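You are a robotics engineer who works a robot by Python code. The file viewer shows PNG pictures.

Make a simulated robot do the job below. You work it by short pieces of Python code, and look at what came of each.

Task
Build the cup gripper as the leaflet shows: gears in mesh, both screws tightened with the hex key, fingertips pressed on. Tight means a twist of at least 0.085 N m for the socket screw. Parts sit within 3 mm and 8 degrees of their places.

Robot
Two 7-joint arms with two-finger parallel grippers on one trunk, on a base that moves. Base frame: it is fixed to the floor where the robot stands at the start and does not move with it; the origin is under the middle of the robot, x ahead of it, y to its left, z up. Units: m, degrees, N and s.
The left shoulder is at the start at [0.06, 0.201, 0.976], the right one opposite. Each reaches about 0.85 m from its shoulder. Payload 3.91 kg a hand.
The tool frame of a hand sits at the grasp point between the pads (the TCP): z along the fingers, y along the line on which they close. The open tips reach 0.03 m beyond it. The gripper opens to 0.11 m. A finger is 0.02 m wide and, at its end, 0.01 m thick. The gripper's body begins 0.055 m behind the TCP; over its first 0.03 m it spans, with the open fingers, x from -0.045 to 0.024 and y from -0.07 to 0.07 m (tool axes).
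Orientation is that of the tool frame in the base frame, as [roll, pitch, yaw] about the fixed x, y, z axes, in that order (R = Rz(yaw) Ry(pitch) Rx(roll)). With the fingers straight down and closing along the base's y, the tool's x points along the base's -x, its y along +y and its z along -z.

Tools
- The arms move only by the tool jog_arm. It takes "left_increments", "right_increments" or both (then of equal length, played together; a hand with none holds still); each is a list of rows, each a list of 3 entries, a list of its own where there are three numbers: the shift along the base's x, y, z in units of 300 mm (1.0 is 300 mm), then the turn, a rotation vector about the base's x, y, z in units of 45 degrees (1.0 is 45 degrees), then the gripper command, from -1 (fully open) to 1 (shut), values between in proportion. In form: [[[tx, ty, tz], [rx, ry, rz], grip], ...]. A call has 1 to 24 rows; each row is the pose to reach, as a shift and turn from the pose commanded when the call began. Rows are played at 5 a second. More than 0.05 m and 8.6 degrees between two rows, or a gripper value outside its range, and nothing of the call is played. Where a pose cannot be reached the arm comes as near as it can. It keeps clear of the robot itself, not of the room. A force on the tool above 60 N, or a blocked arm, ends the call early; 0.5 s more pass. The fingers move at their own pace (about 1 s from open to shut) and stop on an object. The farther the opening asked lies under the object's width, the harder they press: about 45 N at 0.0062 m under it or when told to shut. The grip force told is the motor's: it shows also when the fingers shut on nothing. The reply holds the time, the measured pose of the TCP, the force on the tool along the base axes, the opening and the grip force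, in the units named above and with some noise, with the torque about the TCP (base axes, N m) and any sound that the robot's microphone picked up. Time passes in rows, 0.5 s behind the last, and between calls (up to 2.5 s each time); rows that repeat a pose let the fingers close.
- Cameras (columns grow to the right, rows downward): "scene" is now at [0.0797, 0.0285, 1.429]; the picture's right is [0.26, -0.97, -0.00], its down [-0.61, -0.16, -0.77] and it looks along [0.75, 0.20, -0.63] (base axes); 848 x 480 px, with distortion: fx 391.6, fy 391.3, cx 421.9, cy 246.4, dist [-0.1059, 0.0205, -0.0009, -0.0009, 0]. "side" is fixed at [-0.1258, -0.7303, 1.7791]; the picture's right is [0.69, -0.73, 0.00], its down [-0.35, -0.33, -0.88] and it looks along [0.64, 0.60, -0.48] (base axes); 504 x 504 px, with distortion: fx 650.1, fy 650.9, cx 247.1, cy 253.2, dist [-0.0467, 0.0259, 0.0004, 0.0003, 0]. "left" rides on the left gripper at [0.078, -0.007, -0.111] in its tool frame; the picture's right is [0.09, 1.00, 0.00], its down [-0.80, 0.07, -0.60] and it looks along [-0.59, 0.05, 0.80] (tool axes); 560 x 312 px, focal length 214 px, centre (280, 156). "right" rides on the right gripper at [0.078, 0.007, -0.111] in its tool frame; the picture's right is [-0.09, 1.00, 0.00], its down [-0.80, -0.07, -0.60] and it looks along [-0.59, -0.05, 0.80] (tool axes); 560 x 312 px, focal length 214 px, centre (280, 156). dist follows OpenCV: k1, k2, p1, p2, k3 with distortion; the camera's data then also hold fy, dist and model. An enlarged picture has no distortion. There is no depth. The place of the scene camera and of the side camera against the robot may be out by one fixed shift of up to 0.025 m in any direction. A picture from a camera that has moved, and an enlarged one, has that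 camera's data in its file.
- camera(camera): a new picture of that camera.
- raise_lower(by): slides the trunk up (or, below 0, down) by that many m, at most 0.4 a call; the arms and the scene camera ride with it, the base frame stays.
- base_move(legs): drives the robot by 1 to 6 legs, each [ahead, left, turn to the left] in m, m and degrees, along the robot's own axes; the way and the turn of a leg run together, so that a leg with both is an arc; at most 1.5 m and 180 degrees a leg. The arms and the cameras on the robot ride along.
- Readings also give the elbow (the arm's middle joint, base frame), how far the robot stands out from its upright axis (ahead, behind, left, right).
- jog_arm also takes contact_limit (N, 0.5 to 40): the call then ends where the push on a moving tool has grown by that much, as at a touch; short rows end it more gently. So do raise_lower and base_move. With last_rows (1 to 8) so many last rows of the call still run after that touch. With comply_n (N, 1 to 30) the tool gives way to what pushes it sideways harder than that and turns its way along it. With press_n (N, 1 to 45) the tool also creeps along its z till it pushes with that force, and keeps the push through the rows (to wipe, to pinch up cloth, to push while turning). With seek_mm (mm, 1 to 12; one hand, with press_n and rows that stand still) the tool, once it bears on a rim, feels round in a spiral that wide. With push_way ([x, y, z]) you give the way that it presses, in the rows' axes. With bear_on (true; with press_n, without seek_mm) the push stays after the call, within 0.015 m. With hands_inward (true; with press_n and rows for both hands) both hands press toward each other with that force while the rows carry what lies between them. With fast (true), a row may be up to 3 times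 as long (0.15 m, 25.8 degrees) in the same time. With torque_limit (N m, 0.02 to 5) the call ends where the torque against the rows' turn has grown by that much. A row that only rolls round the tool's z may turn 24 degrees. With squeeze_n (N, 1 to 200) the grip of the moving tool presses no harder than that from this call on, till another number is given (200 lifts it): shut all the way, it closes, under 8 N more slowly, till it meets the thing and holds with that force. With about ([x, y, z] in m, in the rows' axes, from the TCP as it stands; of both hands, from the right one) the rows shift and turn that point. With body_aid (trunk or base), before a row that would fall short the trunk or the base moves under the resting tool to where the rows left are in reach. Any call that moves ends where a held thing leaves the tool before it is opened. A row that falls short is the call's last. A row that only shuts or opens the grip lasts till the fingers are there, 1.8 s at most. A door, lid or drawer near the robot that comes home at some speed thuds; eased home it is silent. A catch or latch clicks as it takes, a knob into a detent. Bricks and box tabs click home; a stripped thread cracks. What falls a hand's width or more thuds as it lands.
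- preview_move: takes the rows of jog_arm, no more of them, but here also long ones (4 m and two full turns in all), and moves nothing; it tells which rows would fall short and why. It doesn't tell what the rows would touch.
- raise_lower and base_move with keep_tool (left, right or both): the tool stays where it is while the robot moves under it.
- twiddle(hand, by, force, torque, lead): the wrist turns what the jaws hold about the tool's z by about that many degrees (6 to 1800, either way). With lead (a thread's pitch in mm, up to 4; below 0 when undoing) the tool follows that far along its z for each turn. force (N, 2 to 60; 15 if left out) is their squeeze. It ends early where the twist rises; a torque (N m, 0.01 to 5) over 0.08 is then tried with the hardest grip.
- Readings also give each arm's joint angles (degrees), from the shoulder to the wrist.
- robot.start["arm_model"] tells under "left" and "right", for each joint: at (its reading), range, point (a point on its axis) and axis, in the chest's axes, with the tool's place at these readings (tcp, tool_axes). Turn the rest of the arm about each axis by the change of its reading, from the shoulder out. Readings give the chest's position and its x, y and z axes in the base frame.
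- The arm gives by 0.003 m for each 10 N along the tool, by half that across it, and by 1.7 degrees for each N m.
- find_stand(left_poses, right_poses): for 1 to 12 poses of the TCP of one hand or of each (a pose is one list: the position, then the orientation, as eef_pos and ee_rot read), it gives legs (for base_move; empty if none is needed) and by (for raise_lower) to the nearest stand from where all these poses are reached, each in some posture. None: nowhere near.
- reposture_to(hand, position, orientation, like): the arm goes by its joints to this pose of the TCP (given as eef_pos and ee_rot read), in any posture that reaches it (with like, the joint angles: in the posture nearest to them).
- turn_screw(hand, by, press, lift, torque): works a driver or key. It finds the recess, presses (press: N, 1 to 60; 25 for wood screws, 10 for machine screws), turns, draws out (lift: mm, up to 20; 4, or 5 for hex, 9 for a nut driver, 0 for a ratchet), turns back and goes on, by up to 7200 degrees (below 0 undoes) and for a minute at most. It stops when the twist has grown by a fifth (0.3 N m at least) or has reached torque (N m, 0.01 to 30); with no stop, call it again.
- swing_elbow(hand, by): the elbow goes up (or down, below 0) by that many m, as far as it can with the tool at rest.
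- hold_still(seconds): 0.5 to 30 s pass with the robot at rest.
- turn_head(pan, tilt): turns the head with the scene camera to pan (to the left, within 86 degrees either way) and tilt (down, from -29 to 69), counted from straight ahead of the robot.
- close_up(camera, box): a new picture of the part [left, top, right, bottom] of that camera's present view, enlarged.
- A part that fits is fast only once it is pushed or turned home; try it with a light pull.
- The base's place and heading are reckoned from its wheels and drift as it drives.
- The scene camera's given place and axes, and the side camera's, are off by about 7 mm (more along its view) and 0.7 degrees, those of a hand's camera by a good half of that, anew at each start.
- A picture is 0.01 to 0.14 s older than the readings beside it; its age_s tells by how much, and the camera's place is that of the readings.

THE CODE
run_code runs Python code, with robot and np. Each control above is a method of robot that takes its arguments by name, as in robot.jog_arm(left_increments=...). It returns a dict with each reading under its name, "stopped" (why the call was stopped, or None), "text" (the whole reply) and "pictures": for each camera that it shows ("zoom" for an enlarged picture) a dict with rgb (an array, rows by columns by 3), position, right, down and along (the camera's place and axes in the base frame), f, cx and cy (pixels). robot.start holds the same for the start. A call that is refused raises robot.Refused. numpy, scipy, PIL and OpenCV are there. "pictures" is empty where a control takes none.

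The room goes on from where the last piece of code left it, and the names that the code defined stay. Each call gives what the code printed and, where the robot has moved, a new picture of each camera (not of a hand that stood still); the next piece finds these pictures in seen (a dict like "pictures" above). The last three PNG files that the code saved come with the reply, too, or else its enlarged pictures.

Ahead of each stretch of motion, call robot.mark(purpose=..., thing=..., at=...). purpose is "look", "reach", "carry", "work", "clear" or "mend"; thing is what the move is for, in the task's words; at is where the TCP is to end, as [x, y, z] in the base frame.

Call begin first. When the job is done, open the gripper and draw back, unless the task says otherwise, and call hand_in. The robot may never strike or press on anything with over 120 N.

Request:
begin()

```text
The code runs in /workdir/runs/start0.
t: 0.0
left_eef_pos: [0.4033, 0.1899, 1.2175]
left_ee_rot: [-180.0, -0.2, -180.0]
left_wrist_force: [-0.7, 0.4, 0.2]
left_moment: [0.0, 0.01, -0.03]
left_grip_width: 0.1101
left_gripper_force: 0.1
left_joint angles: [-24.1, 13.7, 2.3, 60.0, -20.3, 114.1, 19.3]
left_elbow: [0.1318, 0.2811, 1.2953]
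right_eef_pos: [0.4088, -0.1769, 1.2158]
right_ee_rot: [179.9, -0.1, 179.9]
right_wrist_force: [0.0, 0.3, -0.4]
right_moment: [0.01, 0.0, -0.01]
right_grip_width: 0.1099
right_gripper_force: 0.1
right_joint angles: [-16.8, 15.5, 14.7, 59.1, -23.2, 114.9, 23.2]
right_elbow: [0.1445, -0.2891, 1.291]
trunk travel left (down, up): [-0.42, 0.17]
robot x, y, heading: [-0.0016, -0.0, -0.1]
stands out: [0.459, 0.287, 0.358, 0.366]
chest position: [0.0018, -0.0002, 0.9773]
chest axes: [[1.0, 0.0, -0.0015], [0.0, 1.0, 0.0], [0.0015, 0.0, 1.0]]
head pan, tilt: [14.8, 39.2]
at 0 s; pictures: scene, right, left, side
```

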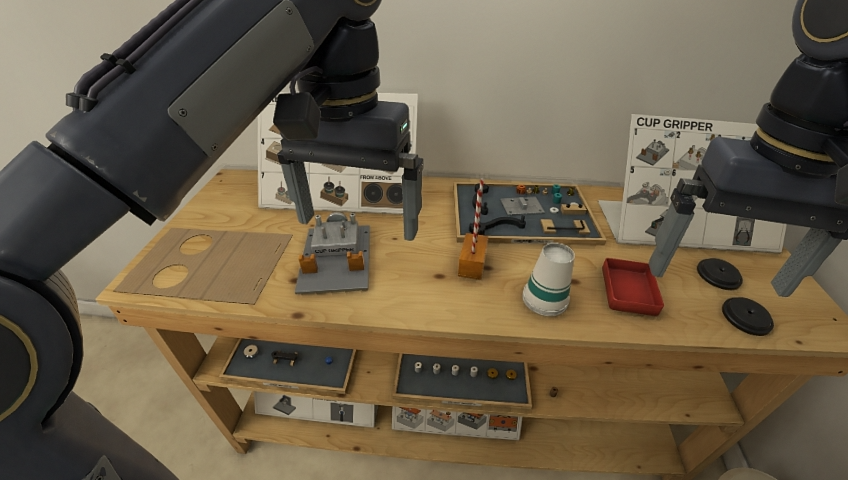

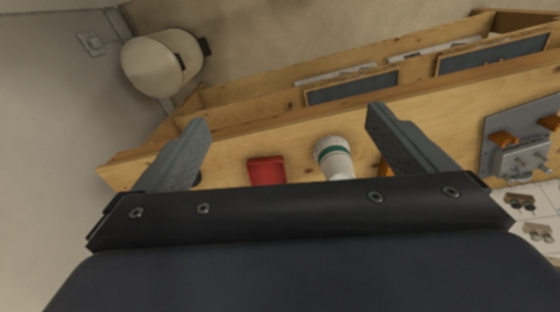

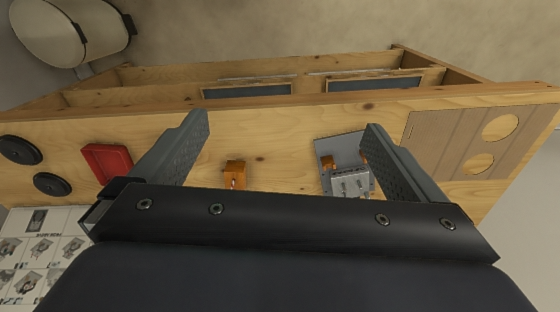

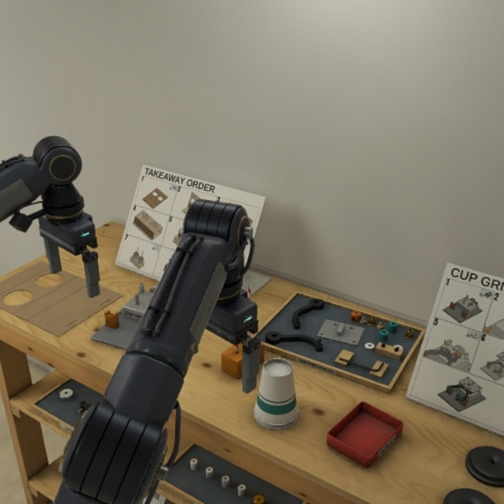

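```python
from PIL import Image
import cv2
def save(p,name,scale=1):
    im=Image.fromarray(np.asarray(p['rgb']).astype(np.uint8))
    if scale!=1: im=im.resize((int(im.width*scale),int(im.height*scale)),Image.LANCZOS)
    im.save(name)
print(robot.start.keys())
r=robot.close_up(camera='scene',box=[610,105,790,255]); z=r['pictures']['zoom']; print(r['text']); print({k:v for k,v in z.items() if k!='rgb'}, z['rgb'].shape)
save(z,'a.png')
r=robot.close_up(camera='scene',box=[445,170,615,255]); save(r['pictures']['zoom'],'b.png')
r=robot.close_up(camera='scene',box=[270,195,410,305]); save(r['pictures']['zoom'],'c.png')
```

```text
dict_keys(['stopped', 'text', 't', 'left_eef_pos', 'left_ee_rot', 'left_wrist_force', 'left_moment', 'left_grip_width', 'left_gripper_force', 'left_joint angles', 'left_elbow', 'right_eef_pos', 'right_ee_rot', 'right_wrist_force', 'right_moment', 'right_grip_width', 'right_gripper_force', 'right_joint angles', 'right_elbow', 'trunk travel left (down, up)', 'robot x, y, heading', 'stands out', 'chest position', 'chest axes', 'head pan, tilt', 'pictures', 'arm_model'])
2.89 times; it has an f, cx and cy of its own
{'position': array([0.0797, 0.0285, 1.429 ]), 'right': array([ 2.562e-01, -9.666e-01, -4.000e-04]), 'down': array([-0.6119, -0.1619, -0.7742]), 'along': array([ 0.7483,  0.1986, -0.6329]), 'f': 1129.9, 'cx': -446.7, 'cy': 453.1, 'age_s': 0.031} (482, 848, 3)
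at 0 s; pictures: a.png, b.png, c.png
```

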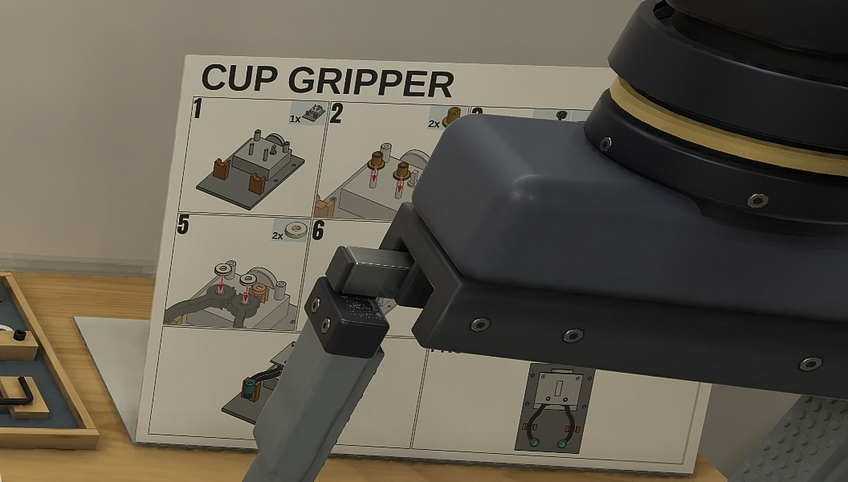

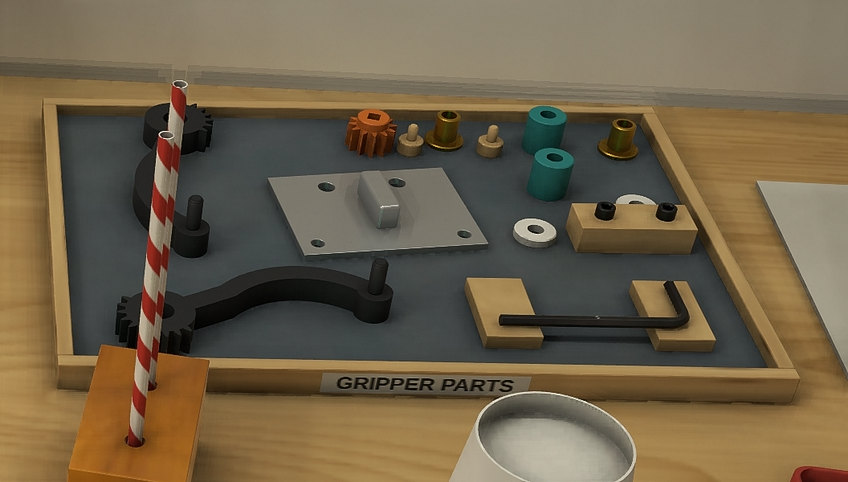

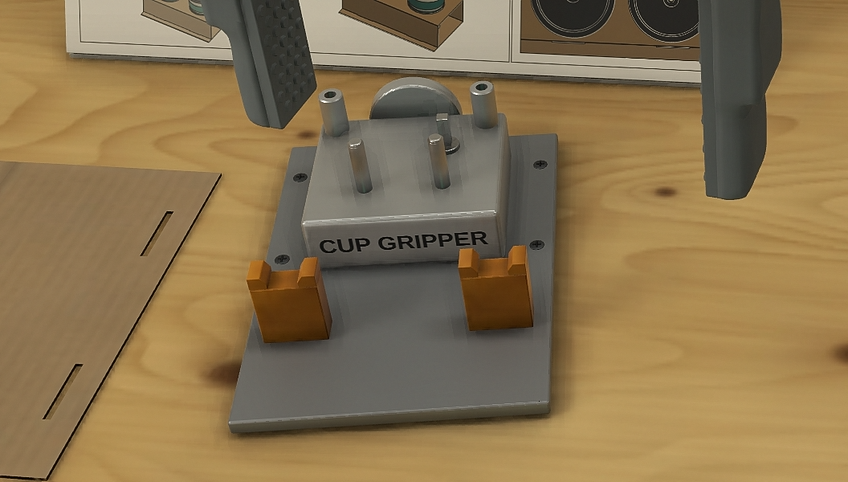

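```python
r=robot.close_up(camera='side',box=[400,255,504,440]); save(r['pictures']['zoom'],'a.png')
r=robot.close_up(camera='side',box=[255,280,430,400]); save(r['pictures']['zoom'],'b.png')
r=robot.close_up(camera='scene',box=[210,330,550,450]); save(r['pictures']['zoom'],'c.png')
print(robot.start['arm_model'])
for k,p in robot.start['pictures'].items(): print(k,{a:b for a,b in p.items() if a!='rgb'})
```

```text
{'left': {'at': [-24.14, 13.67, 2.27, 60.03, -20.27, 114.11, 19.29], 'range': [[-129.0, 129.0], [-84.0, 118.0], [-147.0, 147.0], [2.0, 152.0], [-164.0, 164.0], [-115.0, 115.0], [-172.0, 172.0]], 'point': [[0.0588, 0.1462, -0.1509], [0.0585, 0.2014, 0.0003], [0.0803, 0.226, 0.0963], [0.131, 0.2833, 0.3201], [0.2169, 0.2532, 0.3611], [0.3995, 0.1892, 0.4481], [0.3996, 0.1892, 0.3781]], 'axis': [[-0.0014, 0.3429, 0.9394], [0.4094, 0.8573, -0.3123], [-0.2143, -0.2424, -0.9462], [0.4442, 0.8386, -0.3154], [-0.8607, 0.3016, -0.4102], [0.3305, 0.9438, 0.0006], [-0.002, 0.0, 1.0]], 'slides': [False, False, False, False, False, False, False], 'tcp': [0.3999, 0.1892, 0.2431], 'tool_axes': [[-1.0, 0.0001, -0.002], [0.0001, 1.0, 0.0], [0.002, 0.0, -1.0]]}, 'right': {'at': [-16.77, 15.49, 14.7, 59.08, -23.16, 114.86, 23.18], 'range': [[-129.0, 129.0], [-84.0, 118.0], [-147.0, 147.0], [2.0, 152.0], [-164.0, 164.0], [-115.0, 115.0], [-172.0, 172.0]], 'point': [[0.0588, -0.1462, -0.1509], [0.0585, -0.2014, 0.0003], [0.0843, -0.2276, 0.0948], [0.1445, -0.2887, 0.3153], [0.2277, -0.2531, 0.3575], [0.4046, -0.1776, 0.4471], [0.4048, -0.1776, 0.3771]], 'axis': [[0.0014, 0.3429, -0.9394], [-0.289, 0.8994, 0.3279], [0.2543, -0.2581, 0.9321], [-0.5137, 0.7805, 0.3563], [0.8337, 0.3558, 0.4224], [-0.3924, 0.9198, -0.0003], [0.0021, 0.0006, -1.0]], 'slides': [False, False, False, False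, False, False, False], 'tcp': [0.405, -0.1775, 0.2421], 'tool_axes': [[-1.0, 0.0013, -0.0021], [0.0013, 1.0, 0.0006], [0.0021, 0.0006, -1.0]]}}
scene {'position': array([0.0797, 0.0285, 1.429 ]), 'right': array([ 2.562e-01, -9.666e-01, -4.000e-04]), 'down': array([-0.6119, -0.1619, -0.7742]), 'along': array([ 0.7483,  0.1986, -0.6329]), 'f': 391.6, 'cx': 421.9, 'cy': 246.4, 'fy': 391.3, 'dist': array([-0.1059,  0.0205, -0.0009, -0.0009,  0.    ]), 'model': 'radial', 'age_s': 0.031}
right {'position': array([ 0.3303, -0.1719,  1.3279]), 'right': array([8.91e-02, 9.96e-01, 7.00e-04]), 'down': array([ 0.8017, -0.0721,  0.5933]), 'along': array([ 0.591 , -0.0523, -0.805 ]), 'f': 214.3, 'cx': 280.0, 'cy': 156.0, 'age_s': 0.032}
left {'position': array([0.3262, 0.1796, 1.3294]), 'right': array([-0.0882,  0.9961, -0.0018]), 'down': array([0.8014, 0.0721, 0.5938]), 'along': array([ 0.5916,  0.051 , -0.8046]), 'f': 214.3, 'cx': 280.0, 'cy': 156.0, 'age_s': 0.037}
side {'position': array([-0.1258, -0.7303,  1.7791]), 'right': array([ 0.6855, -0.7281,  0.    ]), 'down': array([-0.3483, -0.3279, -0.8782]), 'along': array([ 0.6394,  0.6019, -0.4784]), 'f': 650.1, 'cx': 247.1, 'cy': 253.2, 'fy': 650.9, 'dist': array([-0.0467,  0.0259,  0.0004,  0.0003,  0.    ]), 'model': 'radial', 'age_s': 0.106}
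at 0 s; pictures: a.png, b.png, c.png
```

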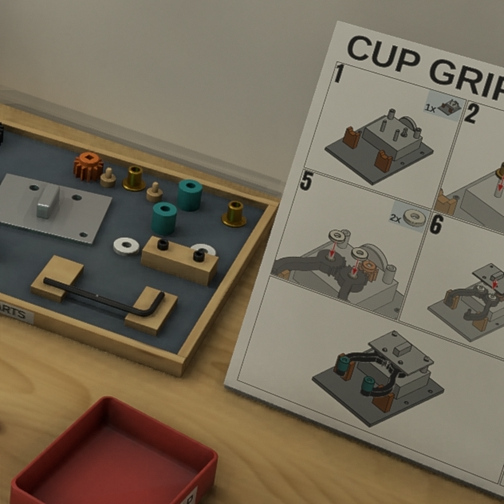

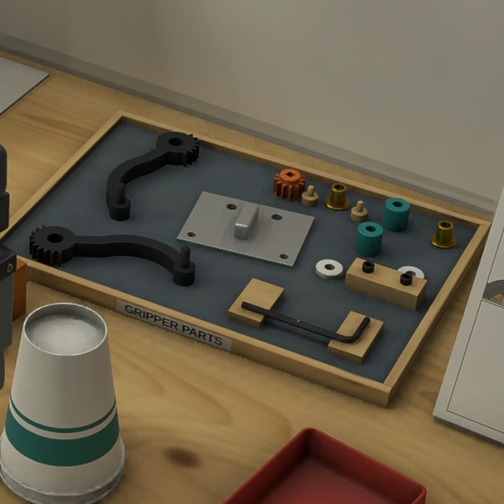

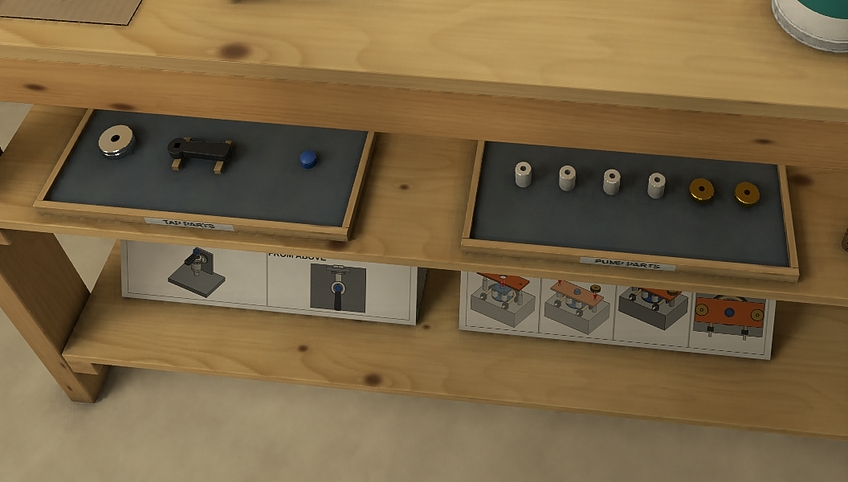

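```python
from scipy.spatial.transform import Rotation as Rot
np.set_printoptions(precision=4,suppress=True,linewidth=160)
def ray(p,u,v):
    if 'dist' in p:
        K=np.array([[p['f'],0,p['cx']],[0,p.get('fy',p['f']),p['cy']],[0,0,1]])
        x,y=cv2.undistortPoints(np.array([[[u,v]]],float),K,np.array(p['dist']))[0,0]
    else:
        x=(u-p['cx'])/p['f']; y=(v-p['cy'])/p['f']
    d=p['right']*x+p['down']*y+p['along']
    return np.array(p['position'],float),d/np.linalg.norm(d)
def onz(p,u,v,z):
    o,d=ray(p,u,v); return o+d*(z-o[2])/d[2]
def proj(p,X):
    X=np.asarray(X,float)-p['position']
    x=X@p['right']/(X@p['along']); y=X@p['down']/(X@p['along'])
    if 'dist' in p:
        k1,k2,p1,p2,k3=p['dist']; r2=x*x+y*y; s=1+k1*r2+k2*r2*r2+k3*r2**3
        x,y=x*s+2*p1*x*y+p2*(r2+2*x*x), y*s+p1*(r2+2*y*y)+2*p2*x*y
    return np.array([x*p['f']+p['cx'],y*p.get('fy',p['f'])+p['cy']]).T
def tri(*obs):
    A=np.zeros((3,3));b=np.zeros(3);R=[]
    for p,u,v in obs:
        o,d=ray(p,u,v); M=np.eye(3)-np.outer(d,d); A+=M; b+=M@o; R.append((o,M))
    X=np.linalg.solve(A,b)
    return X,[round(float(np.linalg.norm(M@(X-o))),4) for o,M in R]
def zoom(cam,box,name=None):
    p=robot.close_up(camera=cam,box=[float(b) for b in box])['pictures']['zoom']
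    if name: save(p,name)
    return p
S1=zoom('scene',[445,170,615,255],'a.png')
D1=zoom('side',[255,280,430,400],'b.png')
for n,a,b in [('pinion top',(372,117),(289,175)),('teal1 top',(547,114),(397,204)),('teal2',(554,157),(370,229)),('bush2',(623,122),(445,225)),('bush1',(448,114),(338,187)),('washer',(535,230),(329,267)),('finger pin',(380,261),(185,249)),('tray corner',(799,370),(388,391)),('hole',(317,243),(191,235))]:
    print(n,tri((S1,*a),(D1,*b)))
```

```text
pinion top (array([1.0485, 0.001 , 0.8755]), [0.0058, 0.0058])
teal1 top (array([ 1.0701, -0.0941,  0.8794]), [0.0059, 0.0059])
teal2 (array([ 1.0234, -0.0975,  0.8794]), [0.0059, 0.0059])
bush2 (array([ 1.0777, -0.1364,  0.8753]), [0.0067, 0.0067])
bush1 (array([ 1.0621, -0.0405,  0.8758]), [0.006, 0.006])
washer (array([ 0.9758, -0.0909,  0.8622]), [0.0053, 0.0053])
finger pin (array([ 0.8848, -0.0109,  0.8888]), [0.0054, 0.0054])
tray corner (array([ 0.8736, -0.2119,  0.8671]), [0.0068, 0.0068])
hole (array([0.9359, 0.0203, 0.8606]), [0.0055, 0.0055])
at 0 s; pictures: a.png, b.png
```

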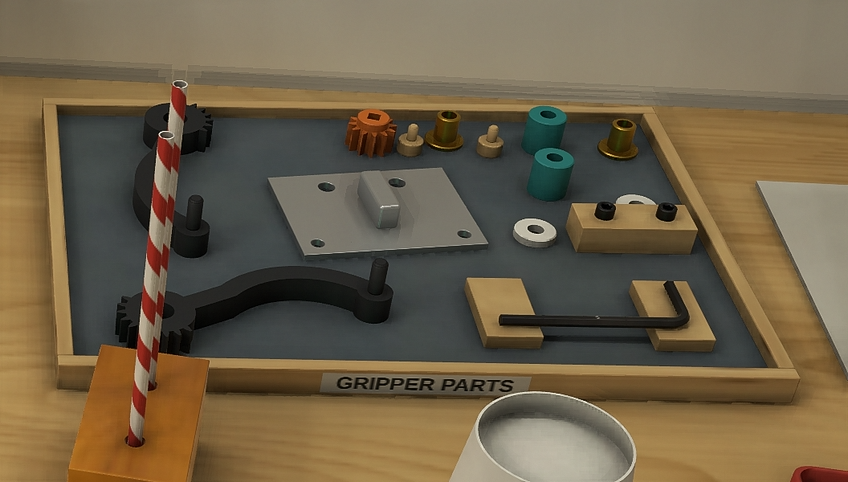

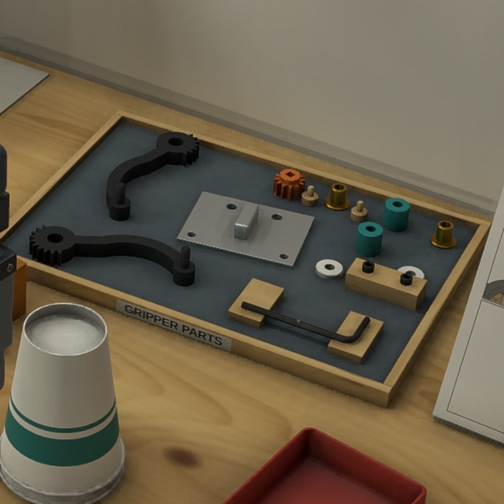

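```python
P=robot.start['pictures']['scene']
for n,uv in [('front edge L',(100,297)),('front edge mid',(420,331)),('front edge R',(840,350)),('back L',(222,170)),('fixture FL',(296,292)),('fixture FR',(367,287)),('fixture BR',(369,226)),('straw block FL',(459,276)),('straw block FR',(484,278)),('cup',(546,303)),('red tray',(632,290)),('leaflet BL',(615,240)),('leaflet BR',(783,253)),('tray FL',(456,240)),('tray FR',(606,243)),('tray BL',(454,186)),('tray BR',(577,187)),('leaflet2 BL',(258,208)),('leaflet2 BR',(405,214))]:
    print(n,onz(P,*uv,0.85))
print(tri((S1,180,85),(robot.start['pictures']['side'],248,290)))
save(P,'a.png',2)
save(robot.start['pictures']['side'],'b.png',2)
```

```text
front edge L [0.4208 0.8334 0.85  ]
front edge mid [0.5234 0.15   0.85  ]
front edge R [ 0.6635 -0.654   0.85  ]
back L [0.9736 0.9262 0.85  ]
fixture FL [0.5536 0.4234 0.85  ]
fixture FR [0.606  0.2863 0.85  ]
fixture BR [0.8084 0.3587 0.85  ]
straw block FL [0.6877 0.1077 0.85  ]
straw block FR [0.6951 0.0548 0.85  ]
cup [ 0.6542 -0.0769  0.85  ]
red tray [ 0.7366 -0.2574  0.85  ]
leaflet BL [ 0.9089 -0.241   0.85  ]
leaflet BR [ 0.969  -0.6715  0.85  ]
tray FL [0.8084 0.1377 0.85  ]
tray FR [ 0.8905 -0.2174  0.85  ]
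tray BL [1.0548 0.1912 0.85  ]
tray BR [ 1.1473 -0.1599  0.85  ]
leaflet2 BL [0.8095 0.6819 0.85  ]
leaflet2 BR [0.8818 0.2868 0.85  ]
(array([0.7428, 0.0837, 1.0494]), [0.0076, 0.0076])
at 0 s; pictures: a.png, b.png
```

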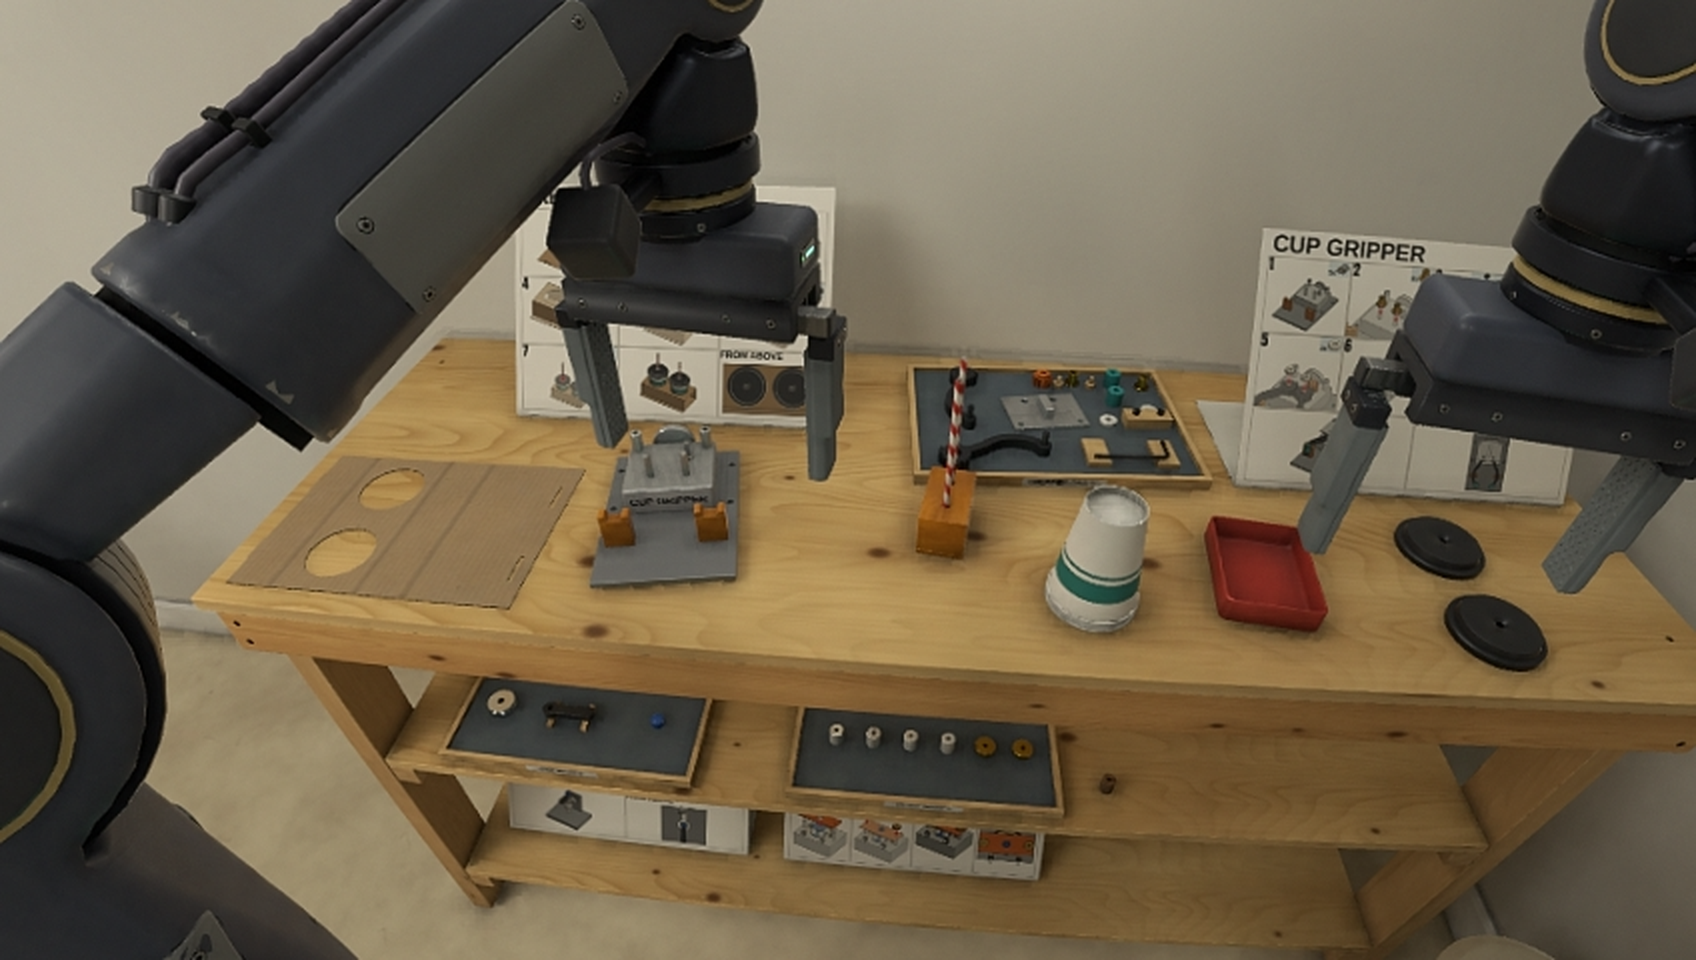

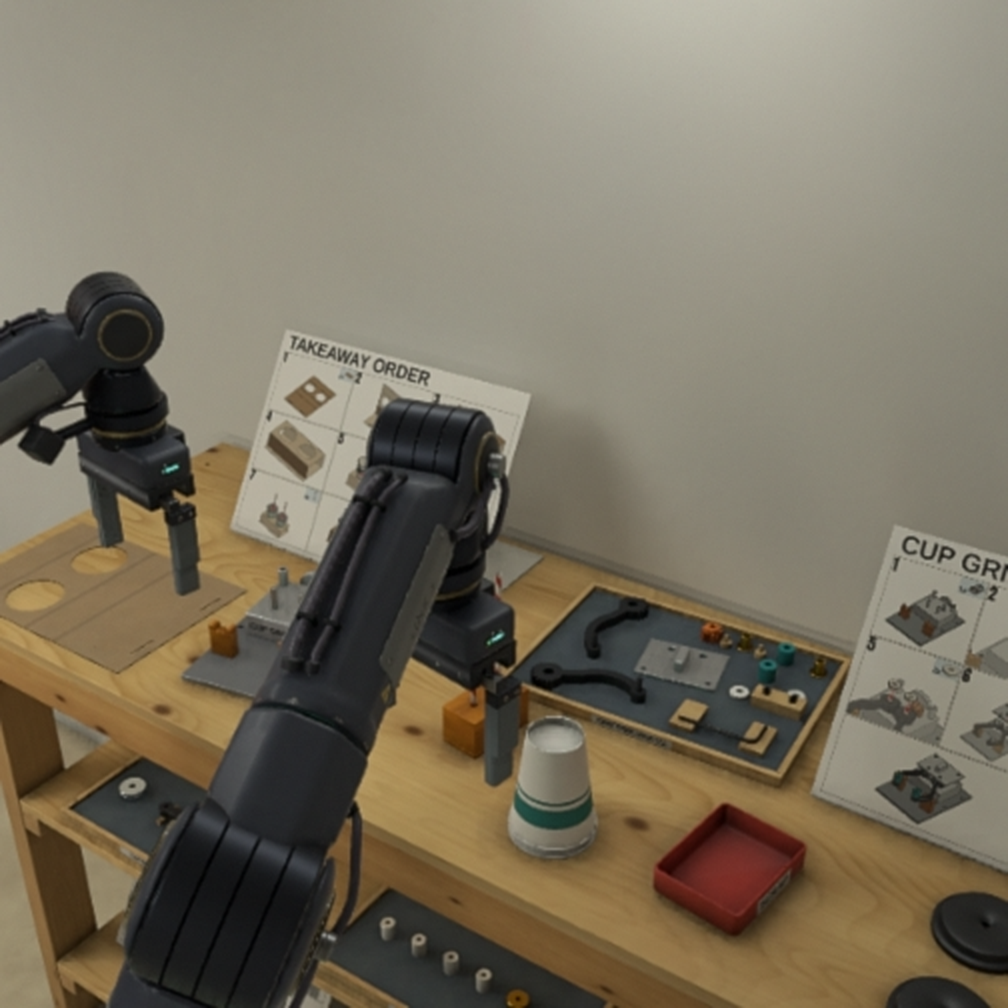

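```python
def fs(**k):
    try:
        r=robot.find_stand(**k); return r['text']
    except robot.Refused as e: return 'REF '+str(e)
bush2=[1.078,-0.136,0.885,180,0,-170]; bush1=[1.062,-0.04,0.885,180,0,-170]; pin=[1.048,0,0.885,180,0,-170]
fix=[0.71,0.37,0.93,180,0,-165]
print(fs(right_poses=[bush2]))
print(fs(right_poses=[bush2,bush1,pin,fix]))
print(fs(left_poses=[bush2,bush1,pin,fix]))
print(fs(right_poses=[bush1,fix]))
print(fs(right_poses=[[0.97,-0.09,0.885,180,0,-170],fix]))
print(fs(right_poses=[[0.88,0,0.885,180,0,-170]]))
```

```text
legs: [[0.3, -0.075, 0.0], [0.0, 0.0, 60.0]]
by: -0.1
legs: [[0.3, -0.075, 0.0], [0.0, 0.0, 60.0]]
by: -0.1
legs: [[0.3, -0.075, 0.0], [0.0, 0.0, -90.0]]
by: 0.1
legs: [[0.3, -0.075, 0.0], [0.0, 0.0, 90.0]]
by: -0.1
legs: [[0.225, 0.0, 0.0], [0.0, 0.0, 60.0]]
by: 0.1
legs: [[0.225, 0.075, 0.0], [0.0, 0.0, 30.0]]
by: 0.0
at 0 s; pictures: scene, side
```

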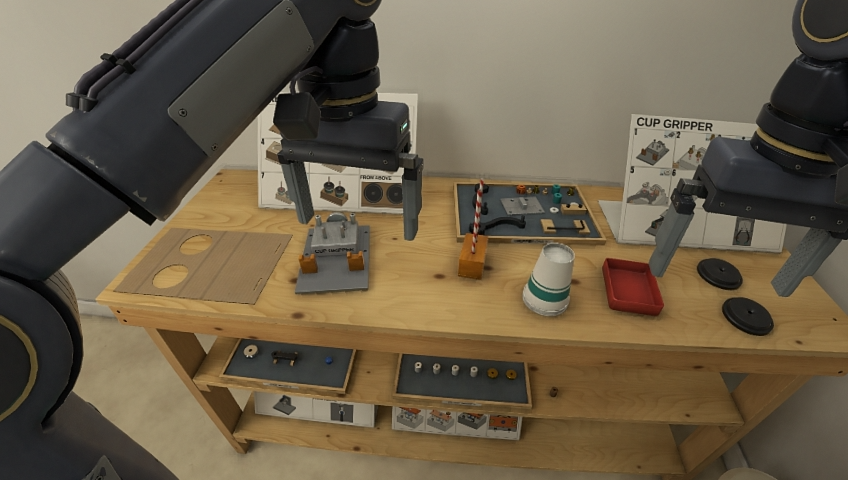

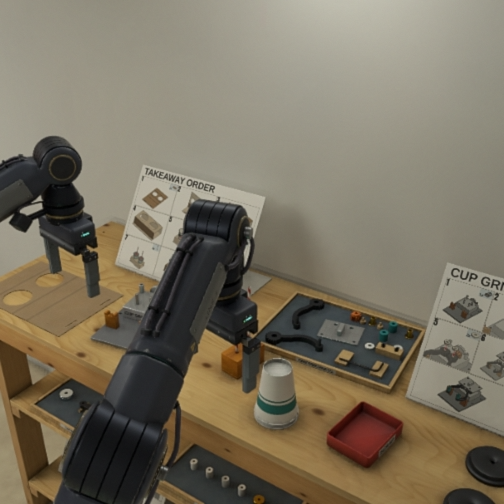

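```python
AM=robot.start['arm_model']
def fk_chest(hand,q,pts=False):
    m=AM[hand]; R=np.eye(3); t=np.zeros(3); P=[]
    for i in range(7):
        a=np.array(m['axis'][i]); a=a/np.linalg.norm(a); p=np.array(m['point'][i])
        P.append(R@p+t)
        Ri=Rot.from_rotvec(a*np.radians(q[i]-m['at'][i])).as_matrix()
        t=R@(p-Ri@p)+t; R=R@Ri
    T=R@np.array(m['tcp'])+t; Rt=R@np.array(m['tool_axes']).T
    return (T,Rt,np.array(P)) if pts else (T,Rt)
from scipy.optimize import least_squares
def Rz(d): return Rot.from_euler('z',d,degrees=True).as_matrix()
def Rrpy(e): return Rot.from_euler('xyz',e,degrees=True).as_matrix()
def Rdown(yaw): return Rz(yaw)@Rrpy([180,0,180])   # yaw = heading of the tool's -x
def ik(hand,pos,R,stand,q0=None,w=1e-4):
    x,y,h,zc=stand; B=Rz(h); c=np.array([x,y,zc])
    p=B.T@(np.array(pos)-c); Rc=B.T@R
    rg=np.array(AM[hand]['range']); q0=np.array(AM[hand]['at'] if q0 is None else q0,float)
    q0=np.clip(q0,rg[:,0]+.01,rg[:,1]-.01)
    def f(q):
        T,Rt=fk_chest(hand,q)
        return np.r_[(T-p),0.3*Rot.from_matrix(Rc.T@Rt).as_rotvec(),w*np.radians(q-q0)]
    s=least_squares(f,q0,bounds=(rg[:,0],rg[:,1]))
    T,Rt,P=fk_chest(hand,s.x,True)
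    return s.x,float(np.linalg.norm(s.fun[:6])),(B@P.T).T+c
tg={'bush2':([1.078,-0.136,0.885],10),'bush1':([1.062,-0.04,0.885],10),'finger':([1.0,0.12,0.885],10),'key':([0.9,-0.12,0.9],10),'fix':([0.72,0.38,0.93],15),'fixhi':([0.72,0.38,1.1],15),'tips':([0.62,0.35,0.93],15)}
for st in [(0.3,-0.075,60,1.077),(0.28,-0.03,60,1.077),(0.27,-0.03,75,1.077),(0.27,-0.03,45,1.077),(0.27,-0.0,60,1.02)]:
    print(st)
    for n,(p,y) in tg.items():
        q,e,P=ik('right',p,Rdown(y),st); print('  ',n,np.round(q),round(e,4),'elbow',P[3].round(2),'d',np.linalg.norm(P[5]-P[1]).round(3))
for x in [0.8,0.85,0.9,0.95,1.0,1.05,1.1,1.15,1.2]:
    print(x,fs(right_poses=[[x,-0.136,0.885,180,0,-170]]).replace('\n',' '),'|',fs(right_poses=[[x,0.1,0.885,180,0,-170]]).replace('\n',' '))
```

```text
(0.3, -0.075, 60, 1.077)
   bush2 [ 60.  45.   2.  56. -13.  63.  -5.] 0.0 elbow [ 0.8  -0.16  1.23] d 0.575
   bush1 [ 50.  45.   1.  59. -15.  61.   6.] 0.0 elbow [ 0.8  -0.12  1.24] d 0.565
   finger [ 31.  48.  -1.  63. -19.  60.  27.] 0.0 elbow [ 0.78 -0.04  1.25] d 0.554
   key [ 47.  20. -13. 105. -10.  39.  -1.] 0.0 elbow [ 0.71 -0.15  1.35] d 0.397
   fix [ -8.  56.   0.  64. -22.  65.  64.] 0.0 elbow [0.67 0.1  1.27] d 0.552
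   fixhi [-13.  49.   4.  48. -22.  90.  62.] 0.0 elbow [0.65 0.08 1.31] d 0.595
   tips [-19.  50.  -2.  82. -21.  56.  76.] 0.0 elbow [0.62 0.09 1.31] d 0.492
(0.28, -0.03, 60, 1.077)
   bush2 [ 66.  48.   4.  47. -13.  68. -10.] 0.0 elbow [ 0.79 -0.14  1.21] d 0.597
   bush1 [ 55.  47.   2.  54. -15.  64.   1.] 0.0 elbow [ 0.79 -0.09  1.23] d 0.58
   finger [ 36.  46.  -1.  63. -18.  60.  21.] 0.0 elbow [ 0.77 -0.02  1.25] d 0.554
   key [ 54.  21. -12. 100.  -6.  41. -10.] 0.0 elbow [ 0.69 -0.12  1.34] d 0.419
   fix [ -5.  50.  -1.  74. -22.  60.  62.] 0.0 elbow [0.66 0.12 1.29] d 0.52
   fixhi [-10.  40.   3.  59. -22.  85.  60.] 0.0 elbow [0.64 0.08 1.33] d 0.565
   tips [-16.  44.  -3.  91. -22.  52.  74.] 0.0 elbow [0.62 0.1  1.33] d 0.455
(0.27, -0.03, 75, 1.077)
   bush2 [ 87.  49.   5.  41.  -6.  70. -18.] 0.0 elbow [ 0.79 -0.09  1.2 ] d 0.609
   bush1 [76. 44.  1. 53. -6. 64. -9.] 0.0 elbow [ 0.78 -0.05  1.23] d 0.583
   finger [55. 39. -5. 68. -9. 56. 11.] 0.0 elbow [0.76 0.03 1.26] d 0.541
   key [-41. -61. -84.  97. -76.  79.  26.] 0.0 elbow [ 0.65 -0.3   1.17] d 0.432
   fix [  8.  37.  -7.  86. -19.  54.  58.] 0.0 elbow [0.65 0.14 1.32] d 0.475
   fixhi [  3.  26.  -3.  73. -19.  80.  57.] 0.0 elbow [0.63 0.09 1.36] d 0.524
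   tips [ -5.  32.  -9. 103. -21.  46.  72.] 0.0 elbow [0.61 0.13 1.35] d 0.405
(0.27, -0.03, 45, 1.077)
   bush2 [ 46.  59.   8.  32. -22.  76.  -4.] 0.0 elbow [ 0.78 -0.17  1.17] d 0.624
   bush1 [ 36.  59.   6.  38. -23.  73.   6.] 0.0 elbow [ 0.78 -0.12  1.18] d 0.615
   finger [ 21.  61.   5.  45. -25.  70.  24.] 0.0 elbow [ 0.76 -0.04  1.2 ] d 0.601
   key [ 38.  29.  -4.  93. -18.  46.   5.] 0.0 elbow [ 0.68 -0.18  1.32] d 0.447
   fix [-16.  65.   5.  54. -25.  70.  59.] 0.0 elbow [0.64 0.1  1.24] d 0.579
   fixhi [-21.  59.   8.  35. -24.  95.  56.] 0.0 elbow [0.62 0.09 1.28] d 0.62
   tips [-25.  56.   3.  76. -24.  59.  71.] 0.0 elbow [0.6  0.08 1.29] d 0.512
(0.27, -0.0, 60, 1.02)
   bush2 [ 68.  47.   6.  38. -13.  77. -14.] 0.0 elbow [ 0.77 -0.12  1.16] d 0.614
   bush1 [ 57.  43.   2.  49. -13.  72.  -3.] 0.0 elbow [ 0.77 -0.07  1.19] d 0.593
   finger [ 38.  40.  -1.  62. -16.  66.  17.] 0.0 elbow [ 0.75 -0.01  1.22] d 0.558
   key [ 52.  16. -18.  95.  -3.  51. -17.] 0.0 elbow [ 0.66 -0.09  1.3 ] d 0.44
   fix [ -5.  41.  -1.  77. -21.  65.  59.] 0.0 elbow [0.64 0.11 1.27] d 0.509
   fixhi [ -9.  35.   4.  57. -22.  93.  57.] 0.0 elbow [0.63 0.08 1.29] d 0.572
   tips [-15.  34.  -0.  95. -23.  58.  73.] 0.0 elbow [0.61 0.08 1.3 ] d 0.441
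0.8 legs: [[0.225, 0.0, 0.0]] by: 0.1 | legs: [[0.225, 0.075, 0.0], [0.0, 0.0, 15.0]] by: 0.0
0.85 legs: [[0.3, -0.075, 0.0]] by: 0.0 | legs: [[0.225, 0.075, 0.0], [0.0, 0.0, 30.0]] by: 0.0
0.9 legs: [[0.3, -0.075, 0.0], [0.0, 0.0, 15.0]] by: 0.0 | legs: [[0.225, 0.225, 0.0], [0.0, 0.0, 30.0]] by: 0.1
0.95 legs: [[0.3, -0.075, 0.0], [0.0, 0.0, 30.0]] by: 0.0 | legs: [[0.225, 0.075, 0.0], [0.0, 0.0, 60.0]] by: 0.1
1.0 legs: [[0.3, -0.075, 0.0], [0.0, 0.0, 30.0]] by: 0.0 | legs: [[0.225, 0.075, 0.0], [0.0, 0.0, 60.0]] by: 0.1
1.05 legs: [[0.3, -0.075, 0.0], [0.0, 0.0, 30.0]] by: 0.0 | legs: [[0.3, -0.075, 0.0], [0.0, 0.0, 90.0]] by: -0.1
1.1 legs: None by: None | legs: None by: None
1.15 legs: None by: None | legs: None by: None
1.2 legs: None by: None | legs: None by: None
at 0 s; pictures: scene, side
```

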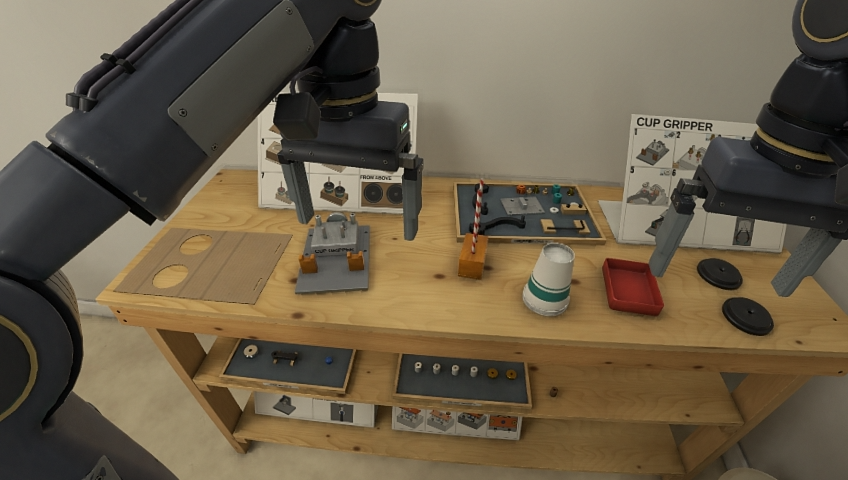

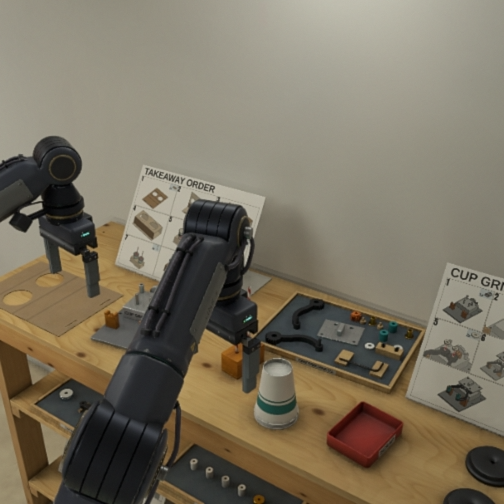

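```python
A_fix=zoom('scene',[285,205,385,265],'a.png')
A_back=zoom('scene',[505,178,590,220],'b.png')
A_sid=zoom('side',[335,300,420,385],'c.png')
A_l=zoom('scene',[450,178,535,240]); A_r=zoom('scene',[520,195,605,243])
print(A_fix['f'],A_back['f'],A_sid['f'])
```

```text
3104.8 3744.6 3823.5
at 0 s; pictures: a.png, b.png, c.png
```

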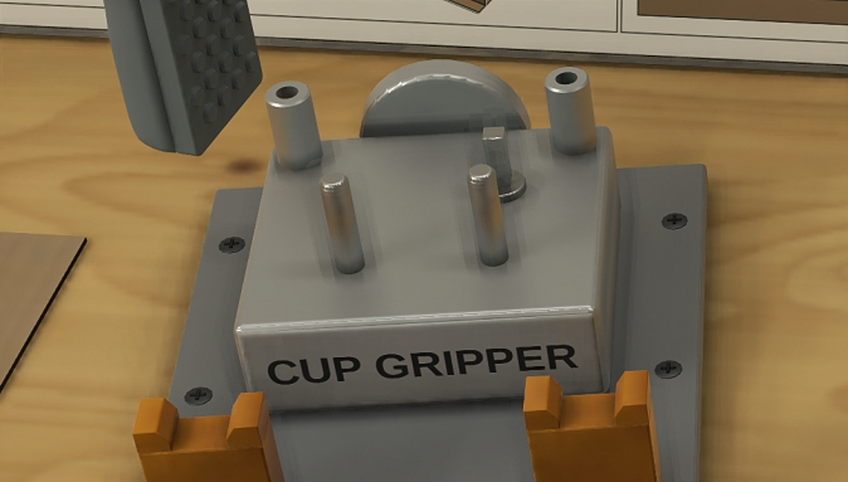

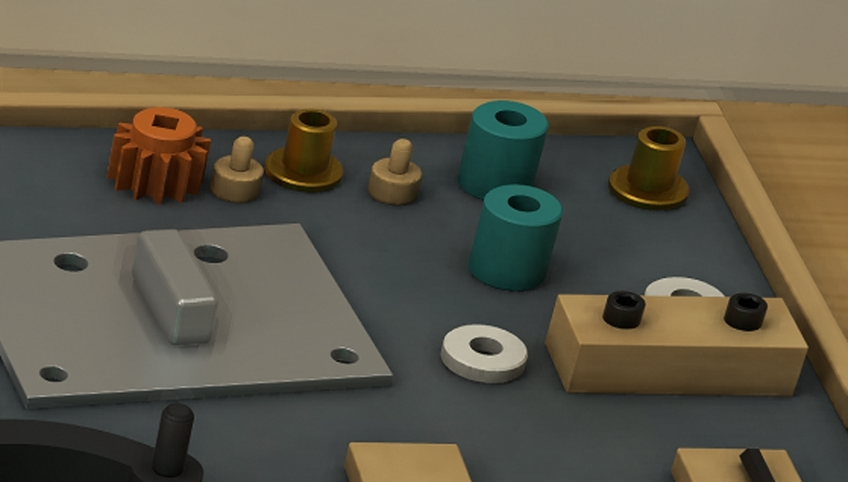

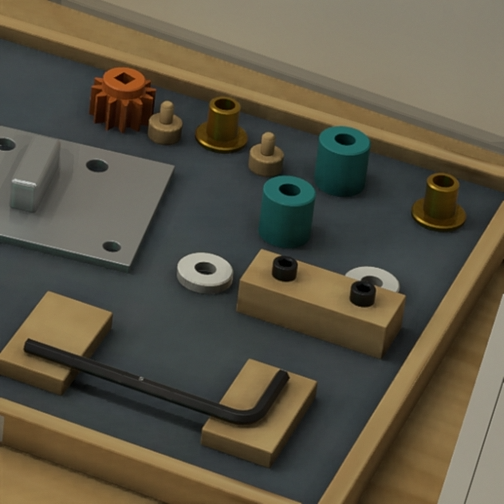

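```python
def brief(r,hands=('right',)):
    s='t=%.1f stopped=%s'%(r['t'],r['stopped'])
    for h in hands:
        s+='\n %s pos %s rot %s F %s M %s w %.4f gf %.1f\n   q %s'%(h,np.array(r[h+'_eef_pos']),r[h+'_ee_rot'],r[h+'_wrist_force'],r[h+'_moment'],r[h+'_grip_width'],r[h+'_gripper_force'],r[h+'_joint angles'])
    print(s)
th=np.radians(60); V=np.array([[np.sin(th)/th,-(1-np.cos(th))/th],[(1-np.cos(th))/th,np.sin(th)/th]])
leg=np.linalg.solve(V,[0.29,-0.065]); print(leg)
robot.mark(purpose='reach',thing='gripper parts in the tray',at=[0.66,0.2,1.316])
r=robot.raise_lower(by=0.1); brief(r)
r=robot.base_move(legs=[[float(leg[0]),float(leg[1]),60.0]]); print(r['text'])
r=robot.turn_head(pan=-62,tilt=45); print(r['text']); last=r
```

```text
[ 0.229  -0.2108]
t=1.8 stopped=None
 right pos [ 0.4088 -0.178   1.3156] rot [179.9, -0.1, 179.9] F [-0.2, 0.5, -0.6] M [0.01, 0.04, -0.01] w 0.1099 gf 0.1
   q [-16.9, 15.6, 14.4, 58.9, -23.1, 114.9, 23.1]
t: 9.1
left_eef_pos: [0.3302, 0.3727, 1.3173]
left_ee_rot: [-180.0, -0.1, -123.2]
left_wrist_force: [0.4, -0.1, -0.5]
left_moment: [-0.01, -0.01, 0.0]
left_grip_width: 0.1101
left_gripper_force: 0.1
left_joint angles: [-24.3, 13.7, 2.1, 59.8, -20.2, 114.3, 19.2]
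left_elbow: [0.1034, 0.2007, 1.3967]
right_eef_pos: [0.6405, 0.1772, 1.3171]
right_ee_rot: [-180.0, -0.1, -123.2]
right_wrist_force: [-0.9, 0.2, -0.2]
right_moment: [0.0, 0.0, -0.01]
right_grip_width: 0.1099
right_gripper_force: 0.1
right_joint angles: [-17.0, 15.6, 14.4, 58.8, -23.1, 115.1, 23.1]
right_elbow: [0.5887, -0.1036, 1.3899]
trunk travel left (down, up): [-0.519, 0.071]
robot x, y, heading: [0.2685, -0.0685, 56.7]
stands out: [0.459, 0.287, 0.357, 0.365]
chest position: [0.2682, -0.0675, 1.0754]
chest axes: [[0.5472, 0.837, -0.0015], [-0.837, 0.5472, 0.0], [0.0008, 0.0013, 1.0]]
head pan, tilt: [14.8, 39.2]
stops so far: 1
stopped in leg 1: the robot was blocked (the scanner: something stands in the base's way); the commanded pose is now the measured one
t: 10.9
left_eef_pos: [0.3303, 0.3726, 1.3173]
left_ee_rot: [-180.0, -0.1, -123.2]
left_wrist_force: [0.4, 0.0, 0.5]
left_moment: [0.02, 0.03, 0.0]
left_grip_width: 0.1101
left_gripper_force: 0.0
left_joint angles: [-24.3, 13.7, 2.1, 59.8, -20.2, 114.3, 19.2]
left_elbow: [0.1034, 0.2007, 1.3967]
right_eef_pos: [0.6406, 0.1772, 1.3171]
right_ee_rot: [-180.0, -0.1, -123.2]
right_wrist_force: [-0.2, 0.7, 0.3]
right_moment: [0.02, -0.01, 0.01]
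right_grip_width: 0.1099
right_gripper_force: 0.0
right_joint angles: [-17.0, 15.6, 14.4, 58.8, -23.1, 115.1, 23.1]
right_elbow: [0.5887, -0.1036, 1.3899]
trunk travel left (down, up): [-0.519, 0.071]
robot x, y, heading: [0.2685, -0.0685, 56.7]
stands out: [0.459, 0.287, 0.357, 0.366]
chest position: [0.2682, -0.0676, 1.0754]
chest axes: [[0.5472, 0.837, -0.0015], [-0.837, 0.5472, 0.0], [0.0008, 0.0012, 1.0]]
head pan, tilt: [-61.8, 45.1]
stops so far: 1
at 11 s; pictures: scene, right, left, side
```

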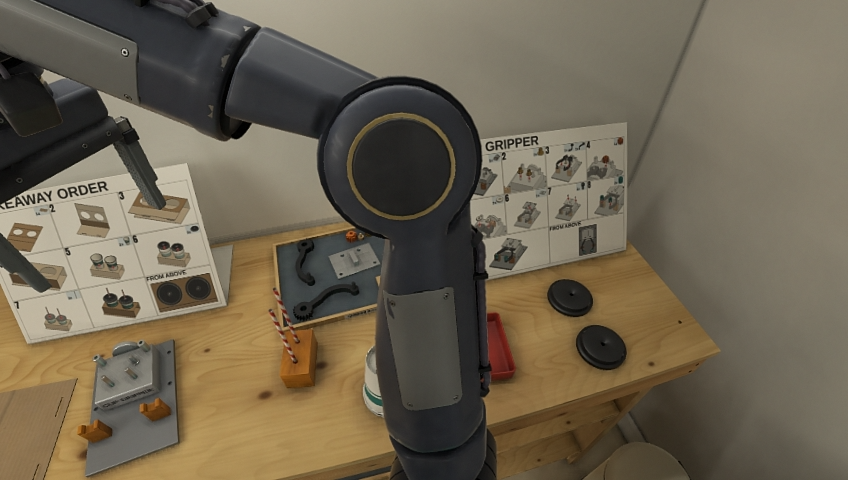

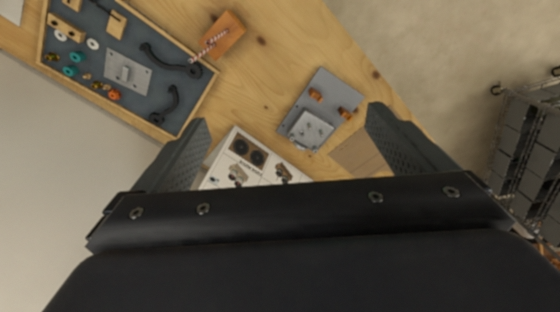

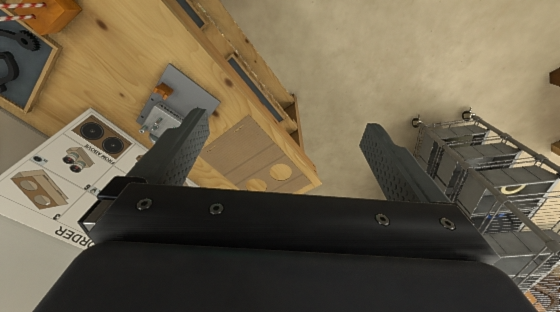

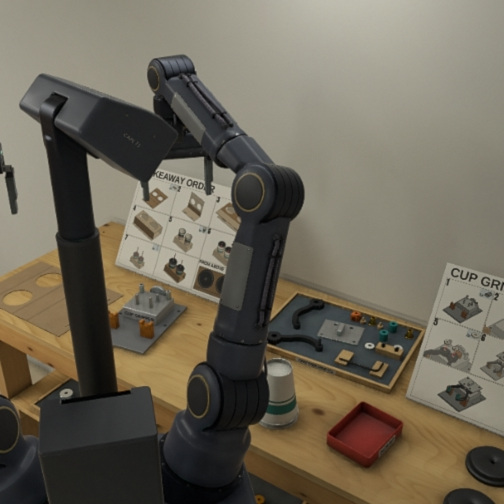

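```python
zoom('scene',[498,142,590,198],'a.png');zoom('scene',[545,130,632,185],'b.png');zoom('scene',[500,180,632,235],'c.png')
```

```text
at 11 s; pictures: a.png, b.png, c.png
```

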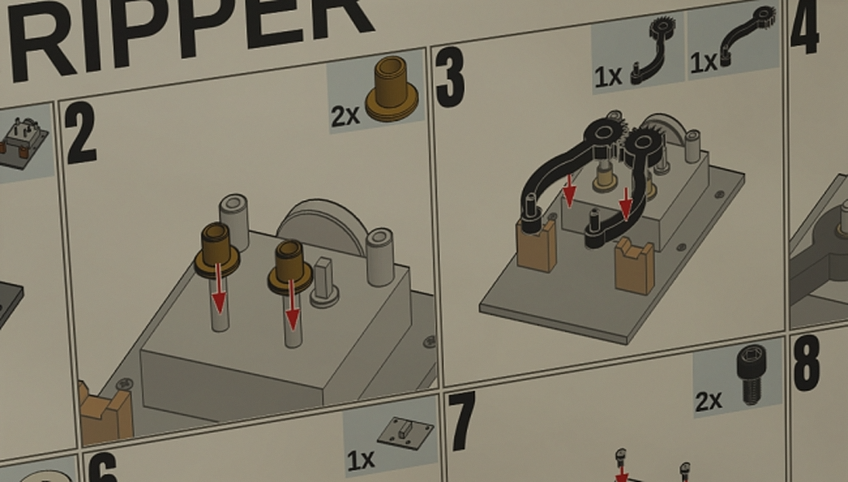

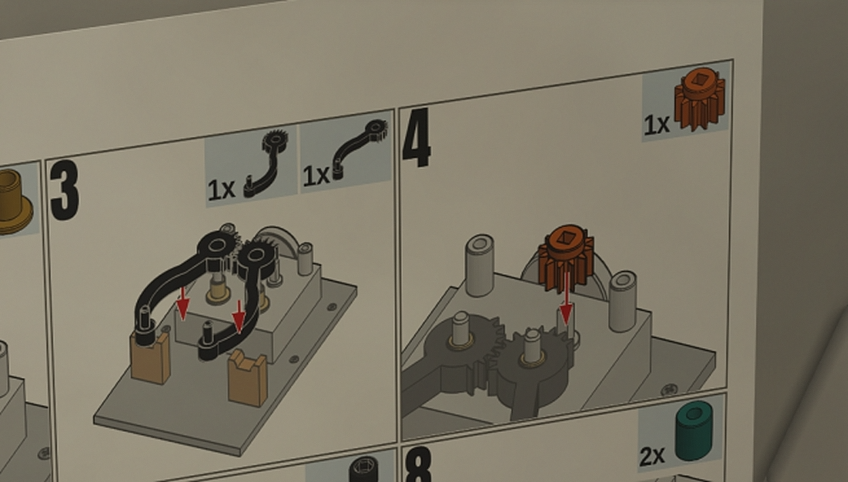

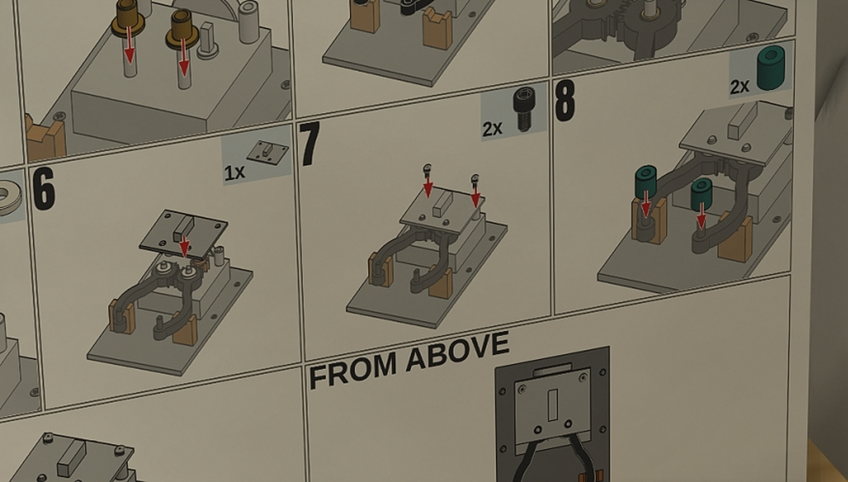

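```python
zoom('scene',[560,220,616,260],'a.png');zoom('scene',[484,232,540,274],'b.png');zoom('scene',[505,188,590,232],'c.png')
```

```text
at 11 s; pictures: a.png, b.png, c.png
```

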